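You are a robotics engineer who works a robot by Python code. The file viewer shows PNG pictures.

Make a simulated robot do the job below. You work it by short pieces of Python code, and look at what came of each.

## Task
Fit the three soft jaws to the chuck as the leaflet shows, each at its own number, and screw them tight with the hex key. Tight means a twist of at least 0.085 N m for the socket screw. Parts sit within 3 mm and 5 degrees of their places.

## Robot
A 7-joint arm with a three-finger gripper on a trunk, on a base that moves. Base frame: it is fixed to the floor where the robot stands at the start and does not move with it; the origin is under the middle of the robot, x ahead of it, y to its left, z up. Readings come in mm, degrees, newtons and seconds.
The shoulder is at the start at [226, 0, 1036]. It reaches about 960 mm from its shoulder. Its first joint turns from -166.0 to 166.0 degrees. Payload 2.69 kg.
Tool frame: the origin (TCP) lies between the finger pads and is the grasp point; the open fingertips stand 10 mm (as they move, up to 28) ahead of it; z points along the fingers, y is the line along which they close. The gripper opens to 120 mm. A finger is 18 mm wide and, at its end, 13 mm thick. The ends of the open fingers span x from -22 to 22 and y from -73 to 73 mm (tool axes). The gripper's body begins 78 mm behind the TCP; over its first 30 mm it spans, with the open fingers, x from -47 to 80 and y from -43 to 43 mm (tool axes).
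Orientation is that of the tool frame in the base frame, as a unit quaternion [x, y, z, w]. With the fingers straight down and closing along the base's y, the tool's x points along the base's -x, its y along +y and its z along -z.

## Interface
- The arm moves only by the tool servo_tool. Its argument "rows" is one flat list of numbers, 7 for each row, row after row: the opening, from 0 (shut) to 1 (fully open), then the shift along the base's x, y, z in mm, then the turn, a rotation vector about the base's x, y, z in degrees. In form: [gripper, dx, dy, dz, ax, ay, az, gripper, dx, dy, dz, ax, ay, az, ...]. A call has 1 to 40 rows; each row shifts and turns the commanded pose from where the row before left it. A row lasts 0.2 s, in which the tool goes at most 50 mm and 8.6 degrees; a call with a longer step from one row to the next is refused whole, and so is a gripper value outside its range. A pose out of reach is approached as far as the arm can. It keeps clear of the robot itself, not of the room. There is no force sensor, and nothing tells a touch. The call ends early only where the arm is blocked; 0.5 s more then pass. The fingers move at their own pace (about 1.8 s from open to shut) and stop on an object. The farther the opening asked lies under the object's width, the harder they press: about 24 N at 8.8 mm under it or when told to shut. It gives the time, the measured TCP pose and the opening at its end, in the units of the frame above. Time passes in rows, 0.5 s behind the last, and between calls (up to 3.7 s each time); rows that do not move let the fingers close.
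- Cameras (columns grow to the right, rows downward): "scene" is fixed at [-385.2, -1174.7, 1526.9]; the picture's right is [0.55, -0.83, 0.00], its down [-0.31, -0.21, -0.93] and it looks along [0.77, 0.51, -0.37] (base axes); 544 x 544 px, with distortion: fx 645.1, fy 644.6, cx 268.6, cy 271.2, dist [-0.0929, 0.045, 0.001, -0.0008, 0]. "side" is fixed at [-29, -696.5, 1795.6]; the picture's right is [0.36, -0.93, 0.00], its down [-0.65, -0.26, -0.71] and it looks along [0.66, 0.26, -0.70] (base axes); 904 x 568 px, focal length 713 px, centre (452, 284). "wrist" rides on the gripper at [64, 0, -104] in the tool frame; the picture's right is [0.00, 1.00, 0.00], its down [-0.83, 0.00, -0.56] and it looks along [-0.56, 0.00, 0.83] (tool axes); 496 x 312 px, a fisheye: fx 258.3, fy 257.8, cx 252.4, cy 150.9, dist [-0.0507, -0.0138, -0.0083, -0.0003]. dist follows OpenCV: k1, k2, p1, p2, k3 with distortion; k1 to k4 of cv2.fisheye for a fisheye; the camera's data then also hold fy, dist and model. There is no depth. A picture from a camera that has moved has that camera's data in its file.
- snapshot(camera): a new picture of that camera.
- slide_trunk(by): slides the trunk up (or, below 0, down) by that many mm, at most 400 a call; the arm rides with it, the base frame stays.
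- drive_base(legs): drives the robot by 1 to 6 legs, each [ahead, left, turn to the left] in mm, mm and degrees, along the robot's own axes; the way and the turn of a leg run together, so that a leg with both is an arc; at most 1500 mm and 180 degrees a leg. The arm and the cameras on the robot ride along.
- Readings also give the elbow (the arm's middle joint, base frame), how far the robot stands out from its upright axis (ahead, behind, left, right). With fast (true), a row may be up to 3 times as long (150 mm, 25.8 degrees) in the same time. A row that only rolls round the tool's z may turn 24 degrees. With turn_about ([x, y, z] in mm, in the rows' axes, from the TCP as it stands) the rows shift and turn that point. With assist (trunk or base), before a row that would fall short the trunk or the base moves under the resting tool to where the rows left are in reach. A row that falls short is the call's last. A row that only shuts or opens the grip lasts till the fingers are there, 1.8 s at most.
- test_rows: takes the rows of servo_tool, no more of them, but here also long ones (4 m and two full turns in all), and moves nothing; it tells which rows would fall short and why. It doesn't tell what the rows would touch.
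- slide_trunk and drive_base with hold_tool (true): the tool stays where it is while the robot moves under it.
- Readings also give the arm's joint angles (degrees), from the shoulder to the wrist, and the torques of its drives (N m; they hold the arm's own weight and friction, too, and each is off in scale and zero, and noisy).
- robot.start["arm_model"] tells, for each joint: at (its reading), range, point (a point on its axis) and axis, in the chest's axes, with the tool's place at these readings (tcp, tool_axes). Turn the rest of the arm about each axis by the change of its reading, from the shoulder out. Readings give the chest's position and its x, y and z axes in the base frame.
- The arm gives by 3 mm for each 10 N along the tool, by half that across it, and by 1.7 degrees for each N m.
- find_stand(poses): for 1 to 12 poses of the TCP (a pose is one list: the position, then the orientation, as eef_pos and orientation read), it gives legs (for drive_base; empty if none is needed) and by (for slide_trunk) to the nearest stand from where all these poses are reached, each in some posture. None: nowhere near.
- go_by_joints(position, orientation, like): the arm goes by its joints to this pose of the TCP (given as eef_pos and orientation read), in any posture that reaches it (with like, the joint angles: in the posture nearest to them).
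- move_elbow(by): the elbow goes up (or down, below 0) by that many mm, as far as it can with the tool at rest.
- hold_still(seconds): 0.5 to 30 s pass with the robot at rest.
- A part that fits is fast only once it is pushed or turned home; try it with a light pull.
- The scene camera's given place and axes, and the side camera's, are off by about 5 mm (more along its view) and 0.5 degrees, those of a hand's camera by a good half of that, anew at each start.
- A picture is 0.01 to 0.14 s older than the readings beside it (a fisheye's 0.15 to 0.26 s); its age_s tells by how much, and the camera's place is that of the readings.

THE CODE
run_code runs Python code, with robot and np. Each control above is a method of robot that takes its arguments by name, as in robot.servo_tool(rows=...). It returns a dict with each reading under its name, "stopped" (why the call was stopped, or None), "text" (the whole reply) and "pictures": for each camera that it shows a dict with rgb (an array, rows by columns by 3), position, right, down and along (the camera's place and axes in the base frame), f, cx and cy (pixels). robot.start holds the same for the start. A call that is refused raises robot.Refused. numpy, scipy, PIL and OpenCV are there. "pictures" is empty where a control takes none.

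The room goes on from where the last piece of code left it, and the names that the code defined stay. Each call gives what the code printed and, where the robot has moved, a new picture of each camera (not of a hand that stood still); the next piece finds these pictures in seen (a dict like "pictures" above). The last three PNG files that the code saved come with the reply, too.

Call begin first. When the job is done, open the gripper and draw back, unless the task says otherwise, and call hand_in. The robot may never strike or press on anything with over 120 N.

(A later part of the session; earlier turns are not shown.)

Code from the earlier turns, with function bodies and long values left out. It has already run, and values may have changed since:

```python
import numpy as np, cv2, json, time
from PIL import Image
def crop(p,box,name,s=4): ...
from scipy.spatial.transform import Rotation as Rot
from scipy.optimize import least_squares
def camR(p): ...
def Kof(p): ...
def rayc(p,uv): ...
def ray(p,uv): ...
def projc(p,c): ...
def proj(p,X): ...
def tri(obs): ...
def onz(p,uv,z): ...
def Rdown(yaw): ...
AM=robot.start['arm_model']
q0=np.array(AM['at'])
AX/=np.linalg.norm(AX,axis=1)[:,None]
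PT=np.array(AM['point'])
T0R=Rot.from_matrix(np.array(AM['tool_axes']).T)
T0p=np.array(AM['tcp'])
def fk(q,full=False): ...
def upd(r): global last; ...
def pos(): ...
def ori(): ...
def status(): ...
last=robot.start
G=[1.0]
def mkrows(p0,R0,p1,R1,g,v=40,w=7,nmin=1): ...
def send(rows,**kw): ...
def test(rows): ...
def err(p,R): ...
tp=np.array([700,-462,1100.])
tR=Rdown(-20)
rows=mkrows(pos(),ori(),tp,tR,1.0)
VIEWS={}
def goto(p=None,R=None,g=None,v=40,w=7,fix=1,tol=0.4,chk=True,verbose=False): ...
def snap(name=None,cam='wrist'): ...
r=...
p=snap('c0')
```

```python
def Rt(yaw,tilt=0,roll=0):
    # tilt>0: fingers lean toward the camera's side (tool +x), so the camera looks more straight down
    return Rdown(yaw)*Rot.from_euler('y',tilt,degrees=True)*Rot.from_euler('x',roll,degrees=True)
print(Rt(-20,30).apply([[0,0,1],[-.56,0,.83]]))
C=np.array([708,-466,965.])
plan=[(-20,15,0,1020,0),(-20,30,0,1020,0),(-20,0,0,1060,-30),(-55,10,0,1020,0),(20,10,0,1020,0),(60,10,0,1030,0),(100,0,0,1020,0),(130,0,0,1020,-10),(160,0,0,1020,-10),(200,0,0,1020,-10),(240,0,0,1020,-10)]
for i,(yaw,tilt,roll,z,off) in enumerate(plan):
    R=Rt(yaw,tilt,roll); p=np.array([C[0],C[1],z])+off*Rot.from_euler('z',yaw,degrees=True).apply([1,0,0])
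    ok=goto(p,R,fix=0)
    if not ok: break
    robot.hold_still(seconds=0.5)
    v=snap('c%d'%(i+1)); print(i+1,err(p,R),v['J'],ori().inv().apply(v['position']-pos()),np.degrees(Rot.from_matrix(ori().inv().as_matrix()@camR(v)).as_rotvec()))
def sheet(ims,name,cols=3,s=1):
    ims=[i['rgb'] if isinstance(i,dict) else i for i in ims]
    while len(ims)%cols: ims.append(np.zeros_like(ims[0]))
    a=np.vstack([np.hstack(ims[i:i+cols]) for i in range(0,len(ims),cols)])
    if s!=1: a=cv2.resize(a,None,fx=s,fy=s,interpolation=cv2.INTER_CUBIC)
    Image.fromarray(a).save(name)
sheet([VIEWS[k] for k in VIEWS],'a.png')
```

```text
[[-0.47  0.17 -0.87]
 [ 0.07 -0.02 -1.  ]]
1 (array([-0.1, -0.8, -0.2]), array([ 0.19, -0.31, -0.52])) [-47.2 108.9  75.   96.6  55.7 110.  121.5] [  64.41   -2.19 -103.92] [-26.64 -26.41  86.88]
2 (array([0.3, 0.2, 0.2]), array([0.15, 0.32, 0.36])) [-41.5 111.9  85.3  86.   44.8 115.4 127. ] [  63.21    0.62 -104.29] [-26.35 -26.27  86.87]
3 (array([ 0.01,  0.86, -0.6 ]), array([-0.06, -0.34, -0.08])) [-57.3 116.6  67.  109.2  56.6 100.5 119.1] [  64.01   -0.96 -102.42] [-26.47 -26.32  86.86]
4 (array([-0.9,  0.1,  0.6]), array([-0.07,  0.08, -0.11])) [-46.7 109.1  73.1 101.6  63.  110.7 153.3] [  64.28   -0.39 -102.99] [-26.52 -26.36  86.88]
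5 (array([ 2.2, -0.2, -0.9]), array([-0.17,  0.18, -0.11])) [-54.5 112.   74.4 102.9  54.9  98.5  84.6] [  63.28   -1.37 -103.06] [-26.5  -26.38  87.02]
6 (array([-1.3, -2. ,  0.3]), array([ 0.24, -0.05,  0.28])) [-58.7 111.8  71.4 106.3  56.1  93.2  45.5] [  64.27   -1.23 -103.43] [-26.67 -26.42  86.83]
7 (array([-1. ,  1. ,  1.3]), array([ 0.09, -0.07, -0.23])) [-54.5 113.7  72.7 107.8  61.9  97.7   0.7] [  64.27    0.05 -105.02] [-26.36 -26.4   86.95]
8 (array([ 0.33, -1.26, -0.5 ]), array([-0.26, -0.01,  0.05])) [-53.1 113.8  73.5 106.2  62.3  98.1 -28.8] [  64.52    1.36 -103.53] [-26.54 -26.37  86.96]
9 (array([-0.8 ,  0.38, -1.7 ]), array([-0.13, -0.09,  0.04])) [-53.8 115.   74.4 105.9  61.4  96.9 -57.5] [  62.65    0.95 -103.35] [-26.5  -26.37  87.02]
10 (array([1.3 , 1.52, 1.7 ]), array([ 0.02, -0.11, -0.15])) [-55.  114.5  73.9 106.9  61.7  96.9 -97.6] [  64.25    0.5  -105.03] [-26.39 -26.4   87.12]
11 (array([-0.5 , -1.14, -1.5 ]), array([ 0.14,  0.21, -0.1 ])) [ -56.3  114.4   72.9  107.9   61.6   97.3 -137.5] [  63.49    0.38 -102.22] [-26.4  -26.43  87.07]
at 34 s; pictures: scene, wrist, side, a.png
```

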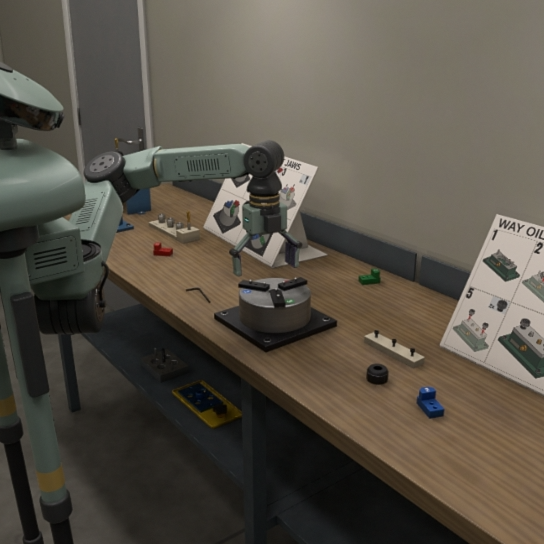

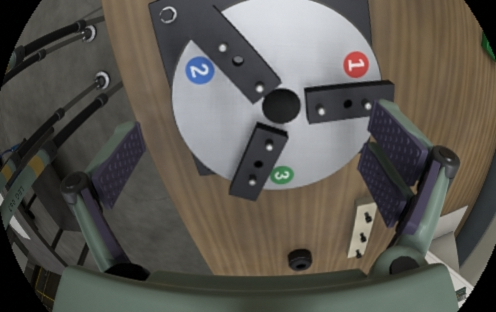

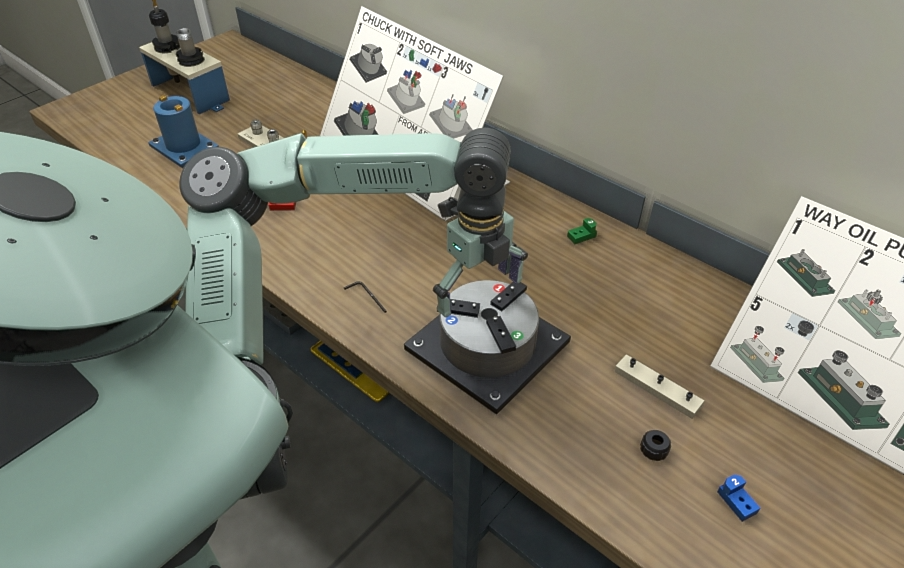

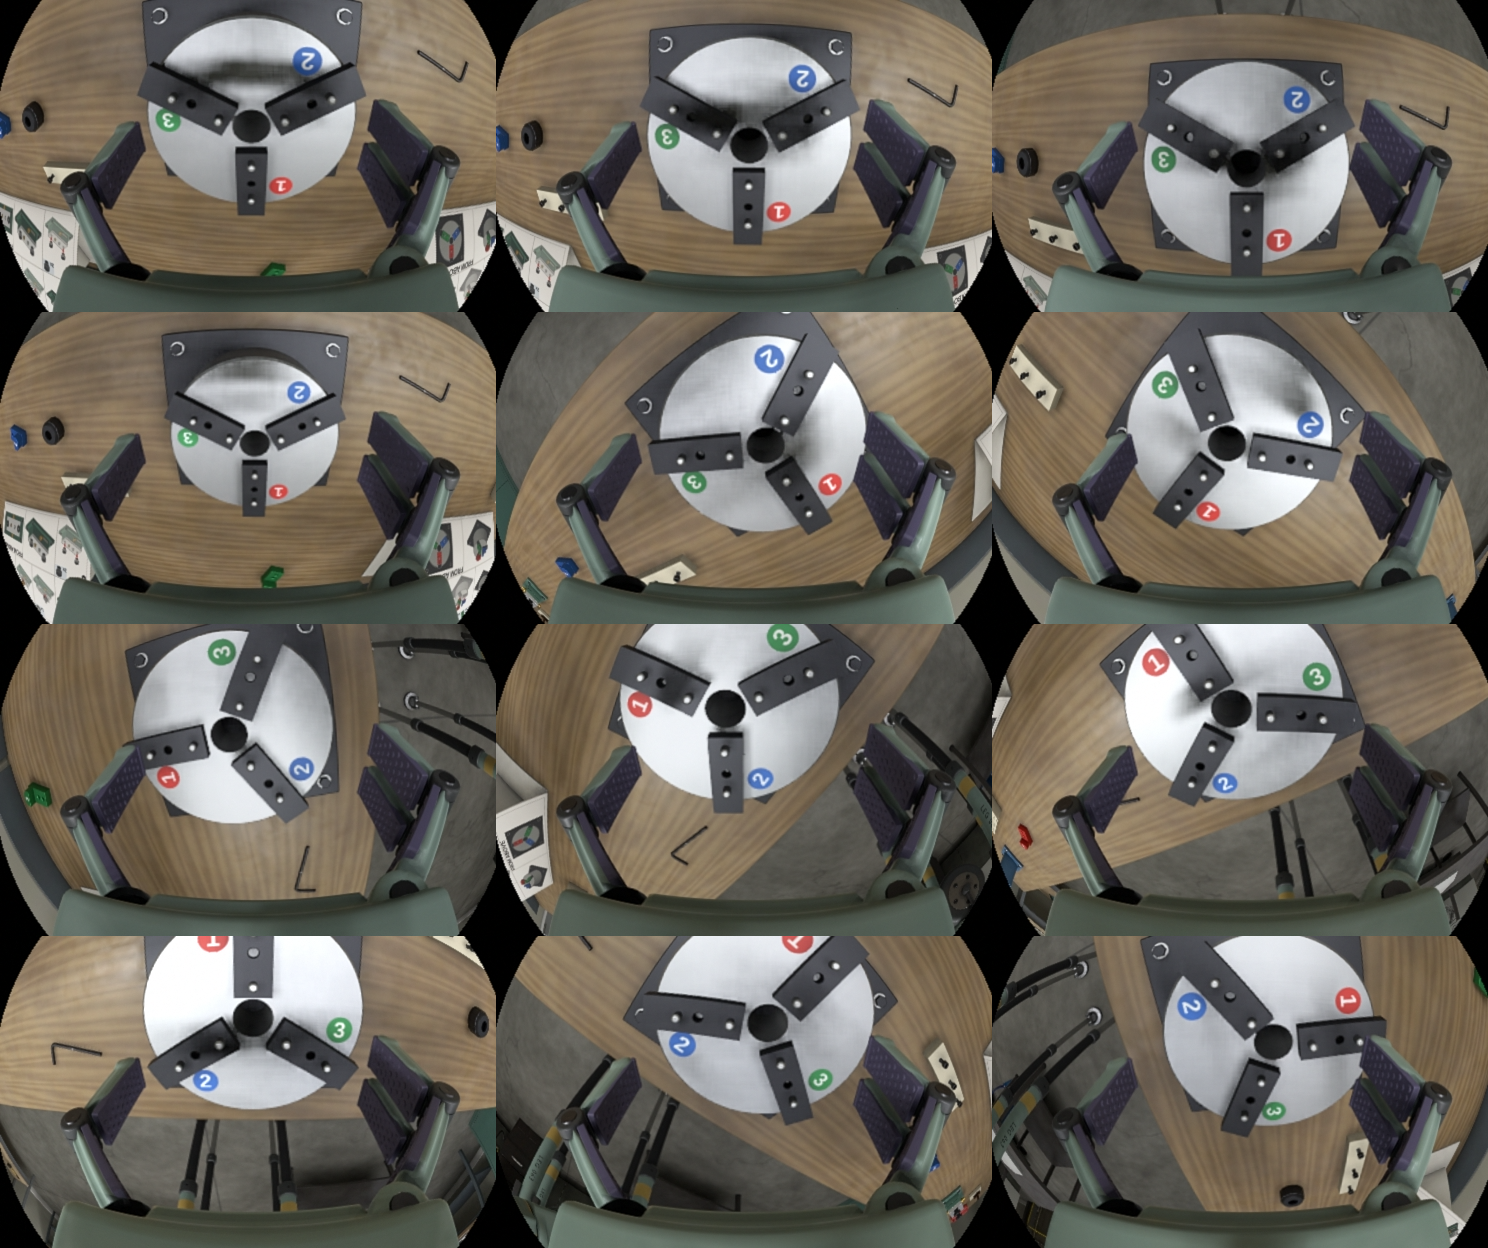

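```python
from scipy import ndimage as ndi
def samp(im,uv):
    uv=np.asarray(uv); 
    if im.ndim==2: return ndi.map_coordinates(im,[uv[...,1],uv[...,0]],order=1,mode='nearest')
    return np.stack([ndi.map_coordinates(im[...,c],[uv[...,1],uv[...,0]],order=1,mode='nearest') for c in range(3)],-1)
def ortho(p,c,half,z,res=0.25,yaw=0):
    # plan view: up = direction yaw, right = yaw-90
    n=int(2*half/res); a=(np.arange(n)-(n-1)/2)*res
    up=np.array([np.cos(np.radians(yaw)),np.sin(np.radians(yaw))]); rt=np.array([up[1],-up[0]])
    XY=np.array(c[:2])+a[None,:,None]*rt-a[:,None,None]*up
    X=np.concatenate([XY,np.full((n,n,1),z)],-1)
    uv=proj(p,X.reshape(-1,3)).reshape(n,n,2).astype(np.float32)
    return cv2.remap(p['rgb'],uv[...,0],uv[...,1],cv2.INTER_CUBIC)
def blobs(p,col):
    hsv=cv2.cvtColor(p['rgb'],cv2.COLOR_RGB2HSV).astype(int); h,s,v=hsv[...,0],hsv[...,1],hsv[...,2]
    m={'r':((h<6)|(h>172)),'b':((h>100)&(h<120)),'g':((h>55)&(h<80))}[col]&(s>90)&(v>70)
    m=ndi.binary_fill_holes(ndi.binary_closing(m,iterations=1)); l,n=ndi.label(m)
    out=[]
    for i in range(1,n+1):
        y,x=np.nonzero(l==i)
        if len(x)>60: out.append((len(x),x.mean(),y.mean(),y.min()))
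    return sorted(out,reverse=True)
keys=['c%d'%i for i in range(12)]
LAB={}
for col in 'rbg':
    obs=[]
    for k in keys:
        b=[x for x in blobs(VIEWS[k],col) if 110<x[1]<400 and x[3]>1 and x[2]<260]
        if b: obs.append((VIEWS[k],b[0][1:3]))
    X,res=tri(obs); LAB[col]=X; print(col,X,res)
Cc=np.mean(list(LAB.values()),0); print(Cc)
sheet([ortho(VIEWS[k],Cc,100,Cc[2]+8,0.25,-20) for k in ['c2','c4','c6','c9']],'a.png',2)
```

```text
r [ 787.19 -468.36  961.13] [[0.5, 1.7], [1.1, -0.6], [-2.1, -1.8], [-0.3, 0.4], [-1.4, -0.9], [0.4, 0.7], [-1.1, -1.6], [-0.3, 0.1], [-3.0, 0.4], [-1.1, -0.6]]
b [ 692.48 -422.43  961.37] [[0.4, 1.1], [0.8, -0.8], [-2.9, -2.0], [-0.9, 0.8], [-2.3, -1.0], [0.1, 1.1], [-1.7, -2.0], [-1.1, -0.2], [-2.4, 0.1], [-1.4, -0.6], [-1.5, 0.5], [-1.4, 0.1]]
g [ 700.04 -527.28  961.75] [[-0.2, 1.0], [0.8, -0.4], [-2.5, -1.8], [-0.3, 0.5], [-1.8, -0.5], [-0.1, 1.1], [-2.2, -1.5], [-3.0, -0.5], [-1.8, -1.0], [-1.6, 0.2], [-0.7, 0.3]]
[ 726.57 -472.69  961.42]
at 34 s; pictures: a.png
```

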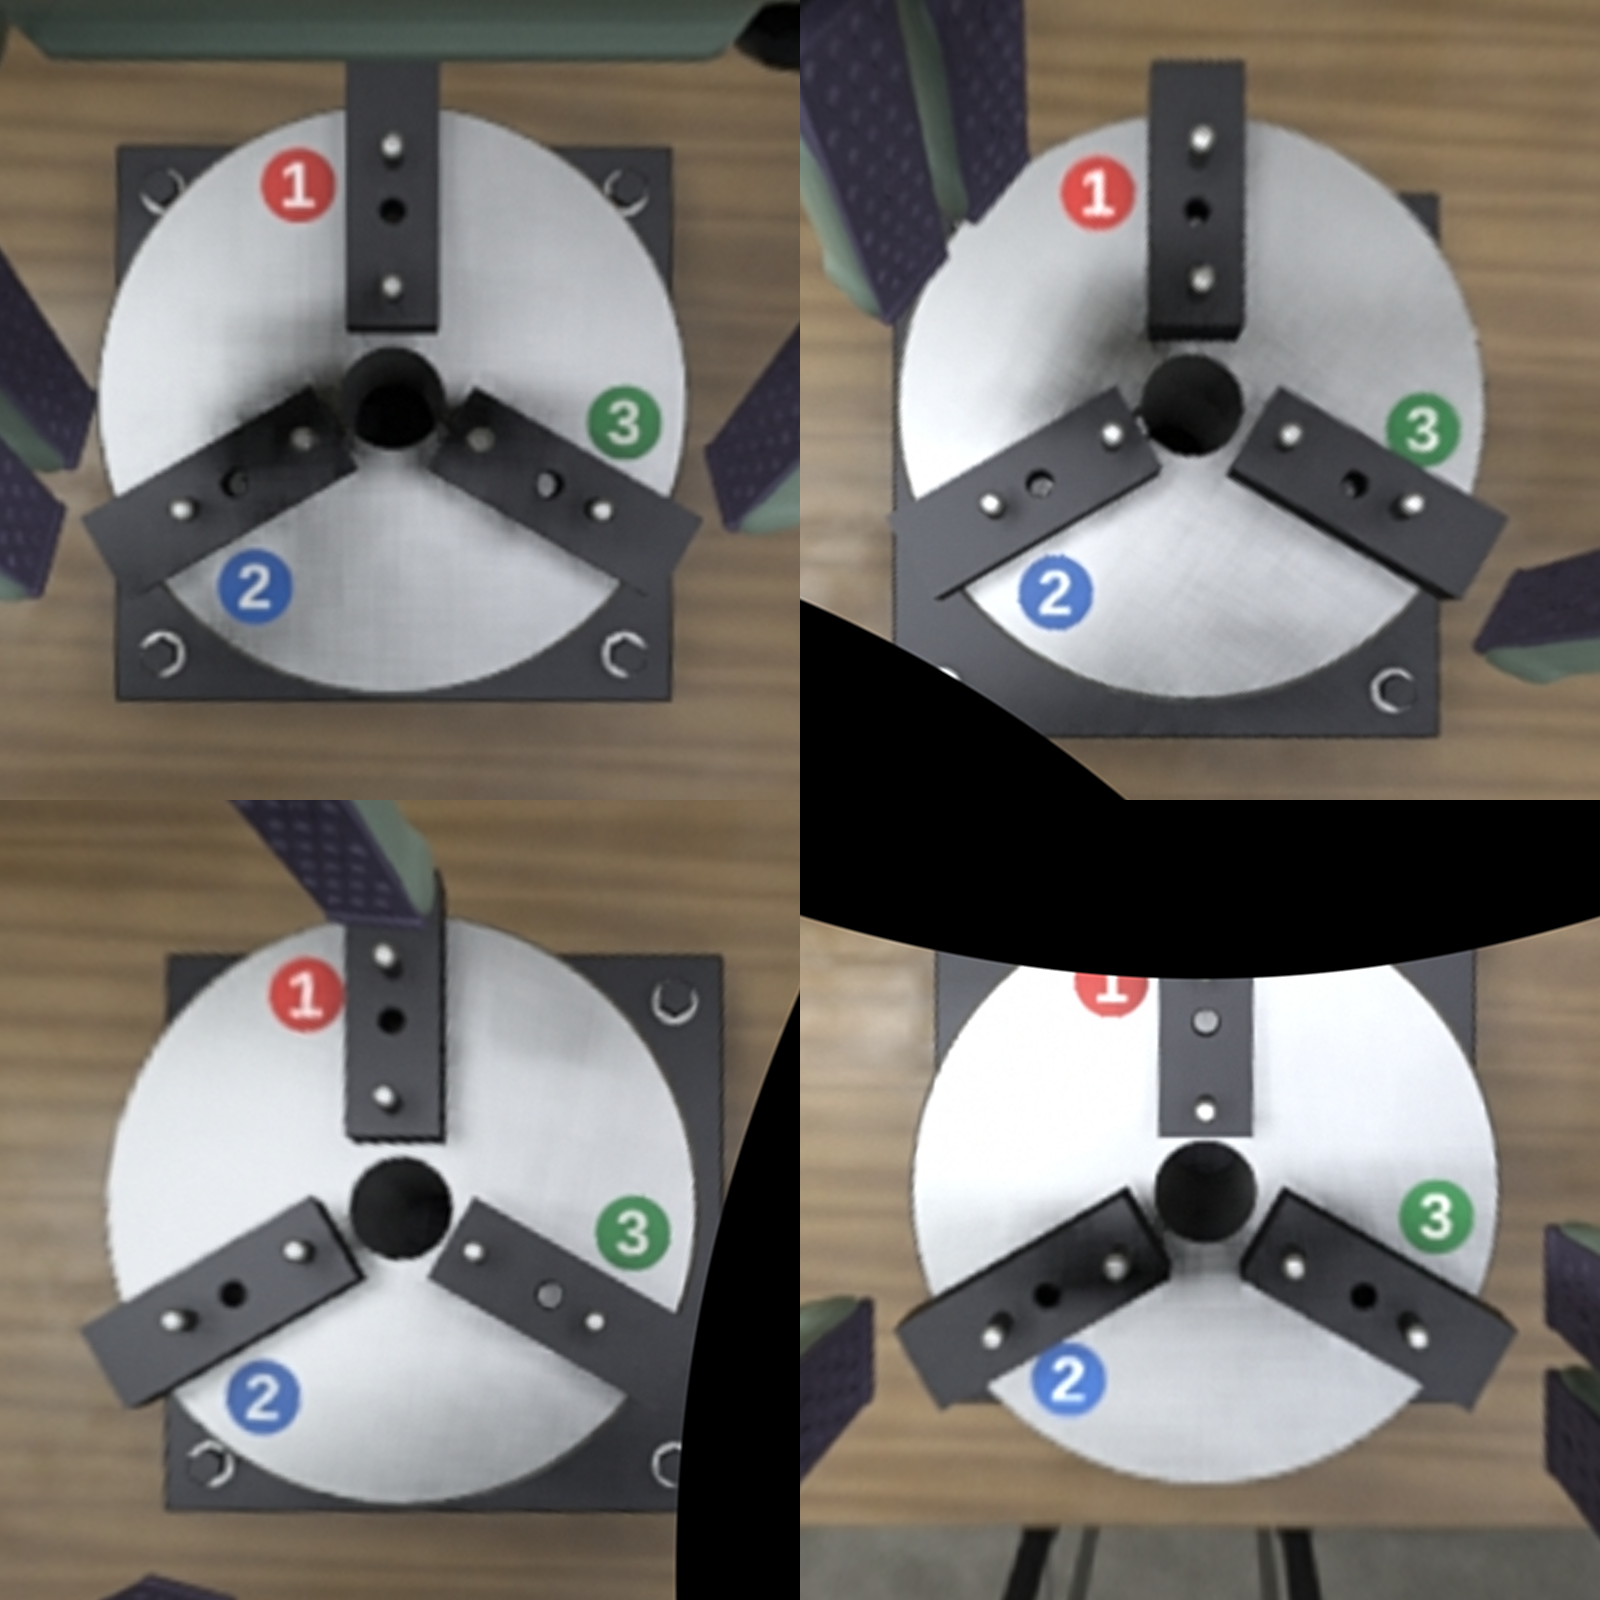

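```python
def T(R,t):
    M=np.eye(4); M[:3,:3]=R.as_matrix() if isinstance(R,Rot) else R; M[:3,3]=t; return M
def T6(x): return T(Rot.from_rotvec(np.radians(x[3:6])),x[:3])
def v6(M): return np.r_[M[:3,3],np.degrees(Rot.from_matrix(M[:3,:3]).as_rotvec())]
inv=np.linalg.inv
def ap(M,X): return np.asarray(X,float)@M[:3,:3].T+M[:3,3]
def Rz(a): return Rot.from_euler('z',a,degrees=True)
def Tz(x,y,z,a): return T(Rz(a),[x,y,z])
def Tcam(p): return T(camR(p),p['position'])
def Teef(p): return T(p['R'],p['eef'])
def circ(c,r,n,a0=0,a1=360):
    a=np.radians(a0+(a1-a0)*(np.arange(n)+.5)/n); N=np.c_[np.cos(a),np.sin(a),0*a]
    return np.array(c,float)+r*N, np.c_[-N[:,1],N[:,0],0*a], N
def seg(a,b,n,N,m=0.08):
    a=np.array(a,float);b=np.array(b,float); s=np.linspace(m,1-m,n)[:,None]; t=(b-a)/np.linalg.norm(b-a)
    return a+s*(b-a),np.tile(t,(n,1)),np.tile(np.array(N,float),(n,1))
def hitbox(o,X,M,lo,hi):
    # does the segment o->X cross the box (frame M)?
    Mi=inv(M); o=ap(Mi,o); d=ap(Mi,X)-o; d=np.where(abs(d)<1e-9,1e-9,d)
    t0=(np.array(lo)-o)/d; t1=(np.array(hi)-o)/d
    a=np.minimum(t0,t1).max(1); b=np.maximum(t0,t1).min(1)
    return (a<b)&(a<0.999)&(b>0)
CP=dict(Rd=77.,Rb=13.3,la=55.,lb=25.,Rl=9.6,ri=18.,ro=85.,w=11.7,h=8.,rh=47.3,Rh=3.2,pw=103.,zp=-78.,tp=12.)
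def chuck_edges(c,cam):
    # list of (name, points, tangents, outward normals, channel, polarity); cam: camera place in the chuck frame
    E=[]
    E.append(('disc',*circ([0,0,0],c['Rd'],120),'L',-1))
    E.append(('bore',*circ([0,0,0],c['Rb'],24),'L',1))
    for j in range(3):
        M=Tz(0,0,0,120*j); cl=ap(inv(M),cam); R=M[:3,:3]
        L=[('lab%d'%j,*circ([c['la'],c['lb'],0],c['Rl'],20),'L',1)]
        for s in(1,-1):
            z=0 if cl[1]*s>c['w'] else c['h']
            L.append(('side%d'%j,*seg([20,s*c['w'],z],[70,s*c['w'],z],14,[0,s,0],0),'L',1))
        z=0 if cl[0]<c['ri'] else c['h']
        L.append(('in%d'%j,*seg([c['ri'],-9,z],[c['ri'],9,z],6,[-1,0,0],0),'L',1))
        L.append(('hole%d'%j,*circ([c['rh'],0,c['h']],c['Rh'],10),'L',1))
        if cl[0]<c['ro']: L.append(('out%d'%j,*seg([c['ro'],-9,c['h']],[c['ro'],9,c['h']],6,[1,0,0],0),'W',1))
        E+=[(n,P_@R.T,t@R.T,N@R.T,ch,po) for n,P_,t,N,ch,po in L]
    for j in range(4):
        M=Tz(0,0,0,90*j); cl=ap(inv(M),cam); R=M[:3,:3]
        z=c['zp']-c['tp'] if cl[0]>c['pw'] else c['zp']
        P_,t,N=seg([c['pw'],-98,z],[c['pw'],98,z],24,[1,0,0],0)
        E.append(('plate',P_@R.T,t@R.T,N@R.T,'W',1))
    return E
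def chan(p,ch):
    key='_'+ch
    if key not in p:
        f=p['rgb'].astype(float); r,g,b=f[...,0],f[...,1],f[...,2]
        p[key]={'L':lambda:.3*r+.59*g+.11*b,'W':lambda:r*.7+g*.3,'r':lambda:r-.5*(g+b),'g':lambda:g-.5*(r+b),'b':lambda:b-.5*(r+g),'R':lambda:r,'G':lambda:g,'B':lambda:b}[ch]()
    return p[key]
def measure(p,Tco,X,t,N,ch,pol,rng=3.,minc=12):
    # Tco: object frame -> camera frame. gives edge pixels, unit normals, contrast
    uv=projc(p,ap(Tco,X)); tt=projc(p,ap(Tco,X+.2*t))-uv; tt/=np.linalg.norm(tt,axis=1)[:,None]+1e-12
    n=np.c_[-tt[:,1],tt[:,0]]; sg=np.sign(((projc(p,ap(Tco,X+.2*N))-uv)*n).sum(1)); n*=sg[:,None]
    s=np.arange(-rng-1,rng+1.01,.25); im=chan(p,ch)
    pr=np.mean([samp(im,uv[:,None]+s[None,:,None]*n[:,None]+k*tt[:,None]) for k in(-.7,0,.7)],0)
    g=ndi.gaussian_filter1d(pr,2.4,axis=1,order=1,mode='nearest')*4
    g=g*pol if pol else abs(g)
    i=np.argmax(g[:,4:-4],1)+4; k=np.arange(len(i)); a,b,c=g[k,i-1],g[k,i],g[k,i+1]
    off=np.clip(.5*(a-c)/np.minimum(a-2*b+c,-1e-9),-1,1); d=s[i]+.25*off
    H,W=im.shape
    ok=(b>minc)&(b>=a)&(b>=c)&(uv[:,0]>4)&(uv[:,0]<W-5)&(uv[:,1]>3)&(uv[:,1]<H-4)
    return uv+d[:,None]*n,n,ok
st=np.stack([VIEWS[k]['rgb'].astype(float) for k in keys]); 
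GM=np.zeros((312,496),np.uint8)
for poly in [[(40,312),(58,262),(100,262),(58,195),(62,172),(85,168),(115,120),(140,118),(150,150),(112,212),(135,260),(155,266),(362,266),(385,245),(355,170),(365,138),(372,95),(395,98),(432,142),(455,142),(463,165),(432,240),(452,262),(470,312)]]:
    cv2.fillPoly(GM,[np.array(poly,np.int32)],1)
GM=ndi.binary_dilation(GM,iterations=2)
yy,xx=np.mgrid[:312,:496]; VIG=np.hypot(xx-252.4,yy-150.9)>240
def masked(uv,m): 
    u=np.clip(np.round(uv).astype(int),0,[495,311]); return m[u[:,1],u[:,0]]
def chuck_meas(p,Tco,c,rng=3,mask=None,boxes=()):
    cam=inv(Tco)[:3,3]; out=[]
    mask=GM if mask is None else mask
    for n,X,t,N,ch,po in chuck_edges(c,cam):
        uv,nn,ok=measure(p,Tco,X,t,N,ch,po,rng,8 if ch=='W' or n[:4]=='hole' else 14)
        ok&=~masked(uv,mask|VIG)
        for j in range(3):
            if n in('side%d'%j,'in%d'%j,'hole%d'%j,'out%d'%j): continue
            ok&=~hitbox(cam,X,Tz(0,0,0,120*j),[c['ri']-1.5,-c['w']-1.5,-.1],[c['ro']+1.5,c['w']+1.5,c['h']+.5])
        for M,lo,hi in boxes: ok&=~hitbox(cam,X,M,lo,hi)
        if n=='plate':
            for z in np.linspace(c['zp'],0,6):
                Y=cam+(X-cam)*((z-cam[2])/(X[:,2]-cam[2]))[:,None]; ok&=np.hypot(Y[:,0],Y[:,1])>c['Rd']+3
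        if n[:4]=='side' or n[:2]=='in':
            Y=cam+(X-cam)*((0-cam[2])/(X[:,2]-cam[2]))[:,None]; rr=np.hypot(Y[:,0],Y[:,1]); ok&=(rr<c['Rd']-2)&(rr>c['Rb']+1.5)
        out.append((uv,nn,ok))
    return cam,out
def chuck_res(p,Tco,c,m):
    cam,out=m; E=chuck_edges(c,cam)
    X=np.vstack([e[1] for e in E]); uv=np.vstack([o[0] for o in out]); nn=np.vstack([o[1] for o in out]); ok=np.concatenate([o[2] for o in out])
    return ((projc(p,ap(Tco,X[ok]))-uv[ok])*nn[ok]).sum(1)
def draw(p,sets,box=None,s=4,name=None):
    box=box or (0,0,p['rgb'].shape[1],p['rgb'].shape[0]); x0,y0,x1,y1=[int(b) for b in box]
    im=cv2.warpAffine(p['rgb'],np.array([[s,0,(.5-x0)*s-.5],[0,s,(.5-y0)*s-.5]],float),((x1-x0)*s,(y1-y0)*s),flags=cv2.INTER_CUBIC)
    for uv,col in sets:
        for u in np.array(uv).reshape(-1,2):
            if np.all(np.abs(u)<5000): cv2.circle(im,(int(round(((u[0]-x0+.5)*s-.5)*8)),int(round(((u[1]-y0+.5)*s-.5)*8))),10,col,-1,cv2.LINE_AA,3)
    if name: Image.fromarray(im).save(name)
    return im
TC=Tz(*Cc,-20.2)
ims=[]
for k in ['c0','c2','c6','c9']:
    p=VIEWS[k]; Tco=inv(Tcam(p))@TC; cam,out=chuck_meas(p,Tco,CP,4)
    ims.append(draw(p,[(projc(p,ap(Tco,np.vstack([e[1] for e in chuck_edges(CP,cam)]))),(255,0,0)),(np.vstack([o[0][o[2]] for o in out]),(0,255,0))],(120,0,390,260),3))
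sheet(ims,'a.png',2)
```

```text
at 34 s; pictures: a.png
```

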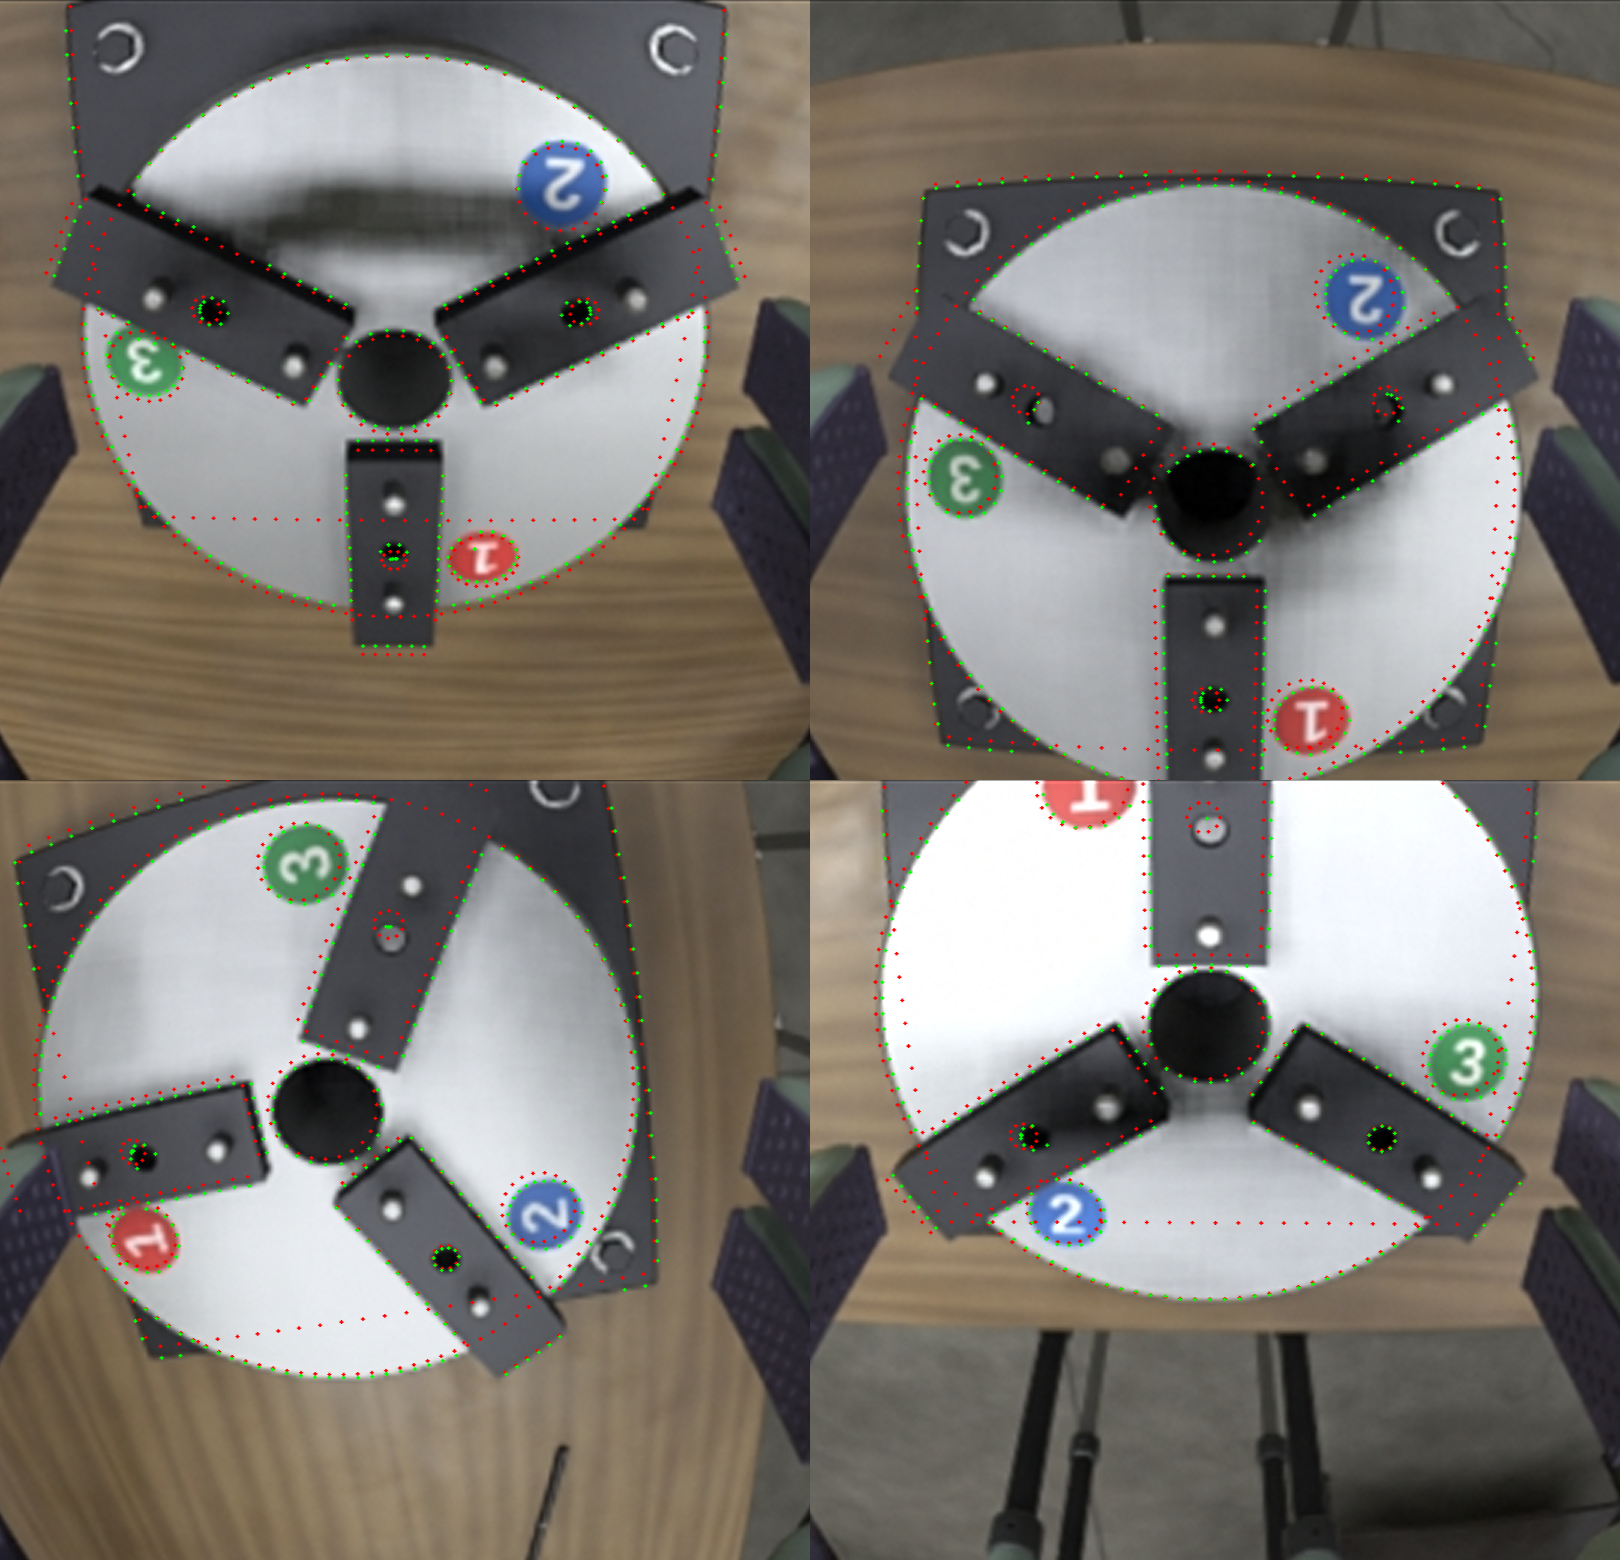

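```python
Ms=[inv(Teef(VIEWS[k]))@Tcam(VIEWS[k]) for k in keys]
XN=T(Rot.from_matrix([m[:3,:3] for m in Ms]).mean(),np.mean([m[:3,3] for m in Ms],0)); print(v6(XN))
XN[:3,3]=[64,0,-104]
def Tread(p):
    a=Teef(p); b=Tcam(p)@inv(XN)
    return T(Rot.from_matrix([a[:3,:3],b[:3,:3]]).mean(),(a[:3,3]+b[:3,3])/2)
HE=XN.copy()
for k in keys: VIEWS[k]['Tco']=inv(Tcam(VIEWS[k]))@TC
def fitpose(p,Tco,c=None,rngs=(4,2.5,1.5),mask=None,boxes=(),prior=None):
    c=c or CP
    for rng in rngs:
        m=chuck_meas(p,Tco,c,rng,mask,boxes)
        def f(x):
            r=chuck_res(p,Tco@T6(x),c,m)
            return r if prior is None else np.r_[r,prior(Tco@T6(x))]
        s=least_squares(f,np.zeros(6),loss='soft_l1',f_scale=.25,diff_step=None); Tco=Tco@T6(s.x)
    r=chuck_res(p,Tco,c,m)
    return Tco,(len(r),round(float(np.median(abs(r))*1.48),3))
def BA(keys,names,iters=3):
    global TC,HE
    for it in range(iters):
        ms={k:chuck_meas(VIEWS[k],VIEWS[k]['Tco'],CP,2) for k in keys}
        n=len(names)
        def unpack(x):
            c=dict(CP); c.update(zip(names,x[:n]))
            return c,TC@Tz(*x[n:n+4]),HE@T6(x[n+4:n+10]),[VIEWS[k]['Tco']@T6(x[n+10+6*i:n+16+6*i]) for i,k in enumerate(keys)]
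        def parts(x):
            c,tc,he,Ts=unpack(x); R=[]
            for k,Tco in zip(keys,Ts):
                p=VIEWS[k]; d=v6(inv(Tread(p))@tc@inv(Tco)@inv(he))
                R.append(np.r_[chuck_res(p,Tco,c,ms[k]),d/[.6,.6,.6,.15,.15,.15]*.3])
            R.append(v6(inv(XN)@he)/[3,3,3,.4,.4,.4]*.3)
            return R
        x0=np.r_[[CP[a] for a in names],np.zeros(10+6*len(keys))]
        R=parts(x0); L=np.cumsum([0]+[len(r) for r in R]); Sp=np.zeros((L[-1],len(x0)),bool); Sp[:,:n+10]=1
        for i in range(len(keys)): Sp[L[i]:L[i+1],n+10+6*i:n+16+6*i]=1
        from scipy.optimize._numdiff import approx_derivative
        f=lambda x:np.concatenate(parts(x))
        s=least_squares(f,x0,jac=lambda x:approx_derivative(f,x,method='2-point',abs_step=1e-4,sparsity=Sp).toarray(),loss='soft_l1',f_scale=.35,max_nfev=15)
        c,TC,HE,Ts=unpack(s.x); CP.update(c)
        for k,t in zip(keys,Ts): VIEWS[k]['Tco']=t
        print(it,np.median(abs(s.fun))*1.48,{a:round(float(b),2) for a,b in CP.items()})
    print('TC',v6(TC),'HE',v6(HE),'dHE',v6(inv(XN)@HE))
t0=time.time()
for k in keys:
    VIEWS[k]['Tco'],q=fitpose(VIEWS[k],VIEWS[k]['Tco'])
BA(keys,list(CP))
for k in keys:
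    p=VIEWS[k]; Tt=TC@inv(p['Tco'])@inv(HE)
    print(k,'eef',(Teef(p)-Tt)[:3,3],v6(inv(Tt)@Teef(p))[3:],'cam',(Tcam(p)@inv(XN)-Tt)[:3,3],v6(inv(Tt)@Tcam(p)@inv(XN))[3:])
print(time.time()-t0)
```

```text
[  63.94   -0.25 -103.53  -26.48  -26.37   86.94]
0 0.1455091151407849 {'Rd': 78.32, 'Rb': 13.76, 'la': 56.92, 'lb': 25.35, 'Rl': 9.92, 'ri': 17.21, 'ro': 84.65, 'w': 11.98, 'h': 9.45, 'rh': 46.4, 'Rh': 3.04, 'pw': 100.3, 'zp': -63.58, 'tp': -0.11}
1 0.14299248045701715 {'Rd': 78.12, 'Rb': 13.73, 'la': 56.78, 'lb': 25.27, 'Rl': 9.92, 'ri': 17.15, 'ro': 84.26, 'w': 11.93, 'h': 9.57, 'rh': 46.11, 'Rh': 3.27, 'pw': 99.98, 'zp': -63.27, 'tp': 12.31}
2 0.14307834560421073 {'Rd': 78.15, 'Rb': 13.73, 'la': 56.8, 'lb': 25.28, 'Rl': 9.92, 'ri': 17.15, 'ro': 84.28, 'w': 11.93, 'h': 9.58, 'rh': 46.12, 'Rh': 3.27, 'pw': 100.02, 'zp': -63.32, 'tp': 12.63}
TC [ 726.75 -472.97  958.06    0.      0.    -20.2 ] HE [  66.16   -1.01 -103.4   -26.68  -26.57   87.01] dHE [-1.   -2.13 -0.7  -0.25 -0.03  0.11]
c0 eef [-0.05 -0.44 -0.6 ] [-0.03  0.    0.15] cam [-0.87 -0.71 -1.53] [-0.01  0.06 -0.  ]
c1 eef [ 0.25  0.37 -0.28] [0.03 0.11 0.05] cam [-0.56 -1.48 -0.16] [-0.03 -0.02 -0.01]
c2 eef [-0.08  0.42  0.66] [-0.05 -0.17  0.09] cam [0.64 0.82 0.51] [-0.01 -0.03  0.01]
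c3 eef [0.3  0.32 0.93] [-0.04  0.02  0.07] cam [-0.07 -0.47 -0.68] [-0.04  0.06 -0.01]
c4 eef [ 1.05 -0.09  0.81] [-0.04  0.08  0.01] cam [ 0.58  0.08 -0.12] [-0.06  0.06 -0.05]
c5 eef [-1.53 -0.21  0.64] [ 0.03 -0.04 -0.05] cam [-0.5  -1.34 -0.4 ] [ 0.   -0.05  0.03]
c6 eef [-0.61  1.41  0.54] [0.01 0.03 0.11] cam [0.23 0.85 0.15] [-0.05 -0.13  0.01]
c7 eef [ 0.09  0.09 -0.57] [-0.06 -0.02 -0.13] cam [ 0.31 -0.26  0.38] [ 0.03  0.04 -0.1 ]
c8 eef [ 0.06  0.94 -0.22] [ 0.03  0.04 -0.02] cam [-0.72 -0.32 -0.66] [-0.01  0.   -0.  ]
c9 eef [0.92 0.4  0.59] [ 0.07  0.06 -0.05] cam [-0.68 -0.01 -0.06] [0.04 0.05 0.03]
c10 eef [-0.04 -0.18 -0.98] [ 0.07 -0.   -0.15] cam [ 0.38 -0.3  -0.01] [0.09 0.05 0.04]
c11 eef [0.05 0.35 1.11] [ 0.01 -0.08 -0.1 ] cam [-0.07 -0.12 -0.7 ] [ 0.06 -0.05  0.04]
43.996336936950684
at 34 s; pictures: none, as the robot has not moved
```

```python
def locate(p,mask=None,boxes=(),rngs=(4,2.5,1.5),T0=None):
    Tco,q=fitpose(p,inv((Tread(p) if T0 is None else T0)@HE)@TC,mask=mask,boxes=boxes,rngs=rngs)
    p['Tco']=Tco; p['Tt']=TC@inv(Tco)@inv(HE); p['q']=q
    return p['Tt']
def step(d=(0,0,0),r=(0,0,0),n=1,wait=1):
    d=np.array(d,float)/n; r=np.array(r,float)/n
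    return send([[G[0],*d,*r]]*n+[[G[0],0,0,0,0,0,0]]*wait)
goto([715,-468,1015],Rdown(100),fix=0)
goto([715,-468,1015],Rdown(-20),fix=0)
robot.hold_still(seconds=1)
t0=time.time()
Ta=locate(snap()); print(v6(Ta)[:3])
cum=np.zeros(3)
for d in [(0,0,0),(0,0,0),(.3,0,0),(.3,0,0),(.3,0,0),(-.3,0,0),(-.3,0,0),(-1,0,0),(0,.3,0),(0,.3,0),(0,1,0),(0,-.3,0),(0,-1,0),(0,0,-.5),(0,0,-.5),(0,0,-5),(0,0,5),(0,0,1)]:
    step(d); cum+=d; p=snap(); Tb=locate(p)
    print(cum,'seen',(Tb-Ta)[:3,3],'rot',np.degrees(Rot.from_matrix(Tb[:3,:3]@Ta[:3,:3].T).as_rotvec()),'read',p['eef']-Ta[:3,3],p['q'])
print(time.time()-t0)
```

```text
[ 714.3  -468.51 1014.84]
[0. 0. 0.] seen [-0.01 -0.02 -0.01] rot [0.01 0.   0.  ] read [-0.7  -0.79 -0.04] (321, 0.141)
[0. 0. 0.] seen [-0.01 -0.01 -0.01] rot [ 0. -0.  0.] read [-0.7  -0.79 -0.04] (317, 0.14)
[0.3 0.  0. ] seen [-0.01 -0.02 -0.01] rot [ 0.01 -0.    0.  ] read [-0.7  -0.79 -0.04] (318, 0.143)
[0.6 0.  0. ] seen [ 0.82  0.54 -1.07] rot [ 0.02 -0.01 -0.01] read [-0.2  -0.49 -0.64] (318, 0.144)
[0.9 0.  0. ] seen [ 0.44  0.2  -0.54] rot [0.04 0.   0.02] read [-0.3  -0.49 -0.54] (314, 0.137)
[0.6 0.  0. ] seen [ 0.46  0.22 -0.56] rot [ 0.04 -0.01  0.02] read [-0.2  -0.49 -0.54] (315, 0.135)
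[0.3 0.  0. ] seen [ 0.45  0.21 -0.56] rot [0.04 0.   0.02] read [-0.2  -0.49 -0.64] (319, 0.147)
[-0.7  0.   0. ] seen [ 0.44  0.21 -0.56] rot [ 0.04 -0.01  0.02] read [-1.1  -1.09 -0.64] (317, 0.136)
[-0.7  0.3  0. ] seen [-0.45 -0.34 -0.52] rot [ 0.01 -0.02 -0.01] read [-0.1   1.01 -0.04] (320, 0.152)
[-0.7  0.6  0. ] seen [-0.17  1.02 -0.56] rot [ 0.02  0.   -0.  ] read [-0.2   1.01 -0.14] (323, 0.171)
[-0.7  1.6  0. ] seen [-0.16  1.01 -0.56] rot [ 0.03  0.01 -0.  ] read [-1.4   3.41 -1.04] (326, 0.178)
[-0.7  1.3  0. ] seen [-0.73  1.84 -0.58] rot [ 0.02  0.   -0.02] read [-1.4   3.41 -1.14] (321, 0.157)
[-0.7  0.3  0. ] seen [-0.49  1.5  -0.53] rot [-0.    0.   -0.01] read [-1.    1.81 -0.34] (320, 0.167)
[-0.7  0.3 -0.5] seen [-1.    0.46 -1.56] rot [ 0.05 -0.01 -0.01] read [-2.    1.01 -1.74] (326, 0.167)
[-0.7  0.3 -1. ] seen [-1.25  1.47 -2.  ] rot [ 0.04 -0.05 -0.02] read [-1.6   1.81 -1.14] (321, 0.152)
[-0.7  0.3 -6. ] seen [-0.63  1.42 -5.38] rot [ 0.06 -0.03 -0.01] read [-0.7   1.91 -5.94] (310, 0.13)
[-0.7  0.3 -1. ] seen [-0.94  1.29 -3.6 ] rot [-0.   -0.05 -0.02] read [-2.4   2.21 -0.84] (317, 0.151)
[-0.7  0.3  0. ] seen [-1.33  0.98 -1.42] rot [ 0.   -0.02 -0.01] read [-0.2   0.41 -0.64] (318, 0.15)
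44.68746256828308
at 54 s; pictures: scene, wrist, side
```

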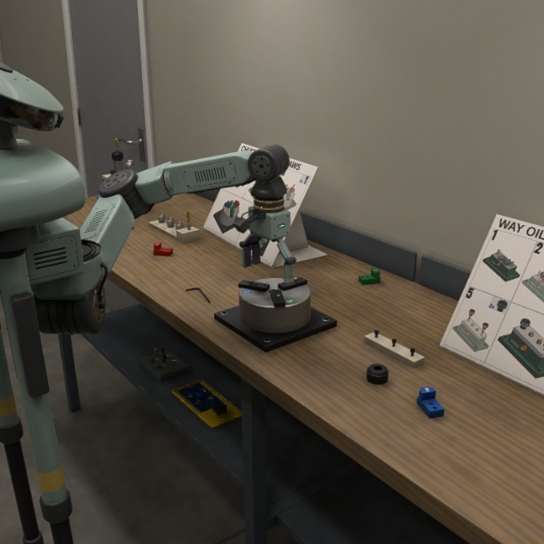

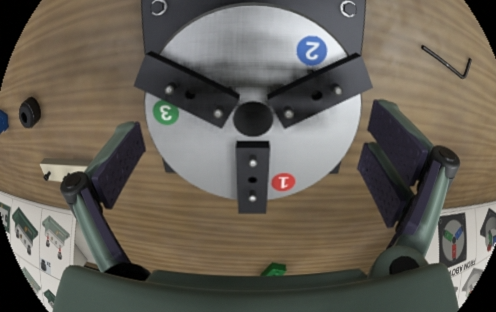

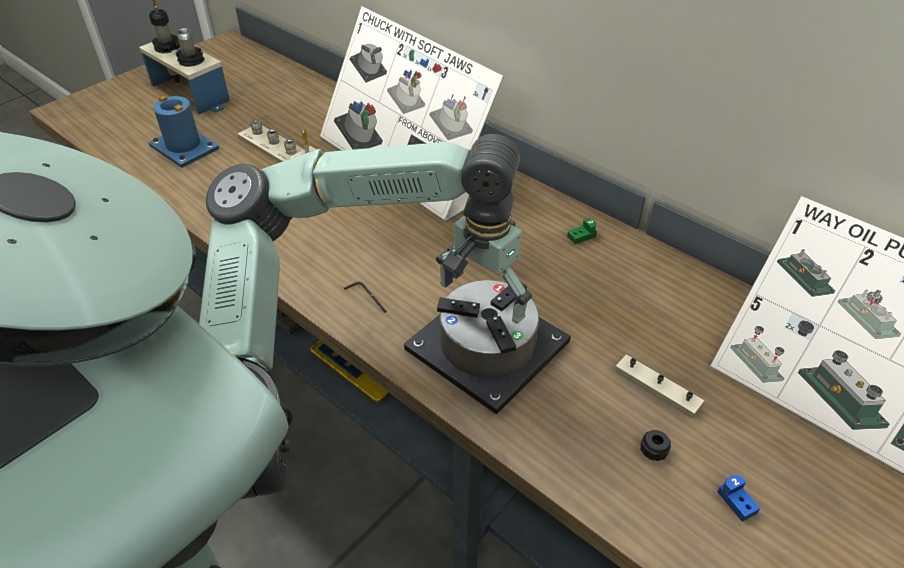

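```python
def rest(s=0.6): return upd(robot.hold_still(seconds=s))
rest(1)
Ta=locate(snap(),rngs=(3,1.5)); Tp=Ta
cum=np.zeros(3)
for d in [(0,0,0),(.3,0,0),(.3,0,0),(.3,0,0),(.3,0,0),(.3,0,0),(-.3,0,0),(-.3,0,0),(-1,0,0),(-1,0,0),(0,.3,0),(0,.3,0),(0,1,0),(0,-.3,0),(0,-1,0),(0,0,-.5),(0,0,-.5),(0,0,-5),(0,0,5),(0,0,-5),(0,0,5),(0,0,1),(0,0,0)]:
    step(d); rest(); cum+=d; p=snap(); Tb=locate(p,rngs=(3,1.5))
    print(np.array(d,float),'did',(Tb-Tp)[:3,3],'cum err',(Tb-Ta)[:3,3]-cum,'rot',np.degrees(Rot.from_matrix(Tb[:3,:3]@Ta[:3,:3].T).as_rotvec()),'read-true',p['eef']-Tb[:3,3],last['chest position'])
    Tp=Tb
```

```text
[0. 0. 0.] did [0.   0.01 0.  ] cum err [0.   0.01 0.  ] rot [-0.01 -0.01  0.  ] read-true [ 0.3  -1.12  0.77] [229.6, -245.1, 1034.9]
[0.3 0.  0. ] did [-0.    0.   -0.01] cum err [-0.3   0.01 -0.  ] rot [-0.   -0.01 -0.  ] read-true [ 0.3  -1.12  0.77] [229.6, -245.1, 1034.9]
[0.3 0.  0. ] did [ 0. -0.  0.] cum err [-0.59  0.01 -0.  ] rot [-0.   -0.01  0.  ] read-true [ 0.3  -1.12  0.77] [229.6, -245.1, 1034.9]
[0.3 0.  0. ] did [-0.01 -0.09  1.  ] cum err [-0.9  -0.08  1.  ] rot [ 0.03 -0.01 -0.  ] read-true [ 0.11  0.17 -0.04] [229.6, -245.1, 1034.9]
[0.3 0.  0. ] did [-0.01  0.   -0.  ] cum err [-1.21 -0.08  1.  ] rot [ 0.04 -0.01  0.  ] read-true [ 0.12  0.17 -0.03] [229.6, -245.1, 1034.9]
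[0.3 0.  0. ] did [ 0.83 -0.1   0.11] cum err [-0.68 -0.18  1.11] rot [ 0.01 -0.01  0.01] read-true [-0.21  1.27  0.36] [229.6, -245.1, 1034.9]
[-0.3  0.   0. ] did [0.01 0.01 0.  ] cum err [-0.38 -0.17  1.11] rot [ 0.   -0.01  0.02] read-true [-0.22  1.26  0.36] [229.6, -245.1, 1034.9]
[-0.3  0.   0. ] did [-0.01 -0.    0.01] cum err [-0.08 -0.17  1.12] rot [ 0.01 -0.01  0.02] read-true [-0.31  1.26  0.35] [229.6, -245.1, 1034.9]
[-1.  0.  0.] did [-0.82 -0.64 -0.  ] cum err [ 0.1  -0.81  1.12] rot [0.04 0.01 0.01] read-true [-0.49  0.3   0.25] [229.6, -245.1, 1034.9]
[-1.  0.  0.] did [-1.43  0.28 -0.  ] cum err [-0.33 -0.53  1.11] rot [ 0.03 -0.03  0.01] read-true [-0.17  0.22 -0.35] [229.6, -245.1, 1034.9]
[0.  0.3 0. ] did [ 0.    0.01 -0.02] cum err [-0.32 -0.82  1.09] rot [ 0.03 -0.03  0.  ] read-true [-0.17  0.21 -0.33] [229.6, -245.1, 1034.9]
[0.  0.3 0. ] did [-0.01  0.01 -0.01] cum err [-0.33 -1.11  1.09] rot [ 0.03 -0.04  0.  ] read-true [-0.16  0.2  -0.32] [229.6, -245.1, 1034.9]
[0. 1. 0.] did [0.32 1.39 0.02] cum err [-0.01 -0.72  1.11] rot [ 0.01  0.01 -0.  ] read-true [-0.19  0.72  0.56] [229.6, -245.1, 1034.9]
[ 0.  -0.3  0. ] did [ 0.28 -0.47  0.06] cum err [ 0.27 -0.9   1.16] rot [0.01 0.   0.01] read-true [-0.27  0.99 -0.29] [229.6, -245.1, 1034.9]
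[ 0. -1.  0.] did [ 0.55 -0.9   0.01] cum err [ 0.82 -0.8   1.18] rot [0.04 0.   0.01] read-true [-0.01  0.99 -0.11] [229.6, -245.1, 1034.9]
[ 0.   0.  -0.5] did [ 0.    0.01 -0.99] cum err [ 0.82 -0.79  0.68] rot [0.03 0.01 0.02] read-true [-1.01  1.39 -0.32] [229.6, -245.1, 1034.9]
[ 0.   0.  -0.5] did [-0.01 -0.01  0.01] cum err [ 0.82 -0.8   1.2 ] rot [0.03 0.   0.02] read-true [-1.01  1.39 -0.33] [229.6, -245.1, 1034.9]
[ 0.  0. -5.] did [-1.4  0.3 -5. ] cum err [-0.58 -0.49  1.19] rot [ 0.   -0.02  0.  ] read-true [-0.01  0.09  0.98] [229.6, -245.1, 1035.0]
[0. 0. 5.] did [ 0.42 -0.58  4.43] cum err [-0.17 -1.07  0.62] rot [ 0.03 -0.03 -0.01] read-true [-0.73  0.36  0.25] [229.6, -245.1, 1034.9]
[ 0.  0. -5.] did [ 0.27  1.35 -5.07] cum err [0.1  0.28 0.55] rot [0.01 0.   0.  ] read-true [-0.7   0.31  0.32] [229.6, -245.1, 1034.9]
[0. 0. 5.] did [-0.34 -1.38  5.04] cum err [-0.23 -1.1   0.59] rot [ 0.   -0.03 -0.02] read-true [ 0.04 -0.11  1.28] [229.6, -245.1, 1035.0]
[0. 0. 1.] did [ 0.03 -0.04  1.03] cum err [-0.2  -1.14  0.62] rot [ 0.01 -0.01  0.01] read-true [ 0.    0.23 -0.15] [229.6, -245.1, 1034.9]
[0. 0. 0.] did [-0.    0.01  0.01] cum err [-0.2  -1.14  0.63] rot [0.02 0.   0.01] read-true [ 0.01  0.23 -0.16] [229.6, -245.1, 1034.9]
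at 82 s; pictures: scene, wrist, side
```

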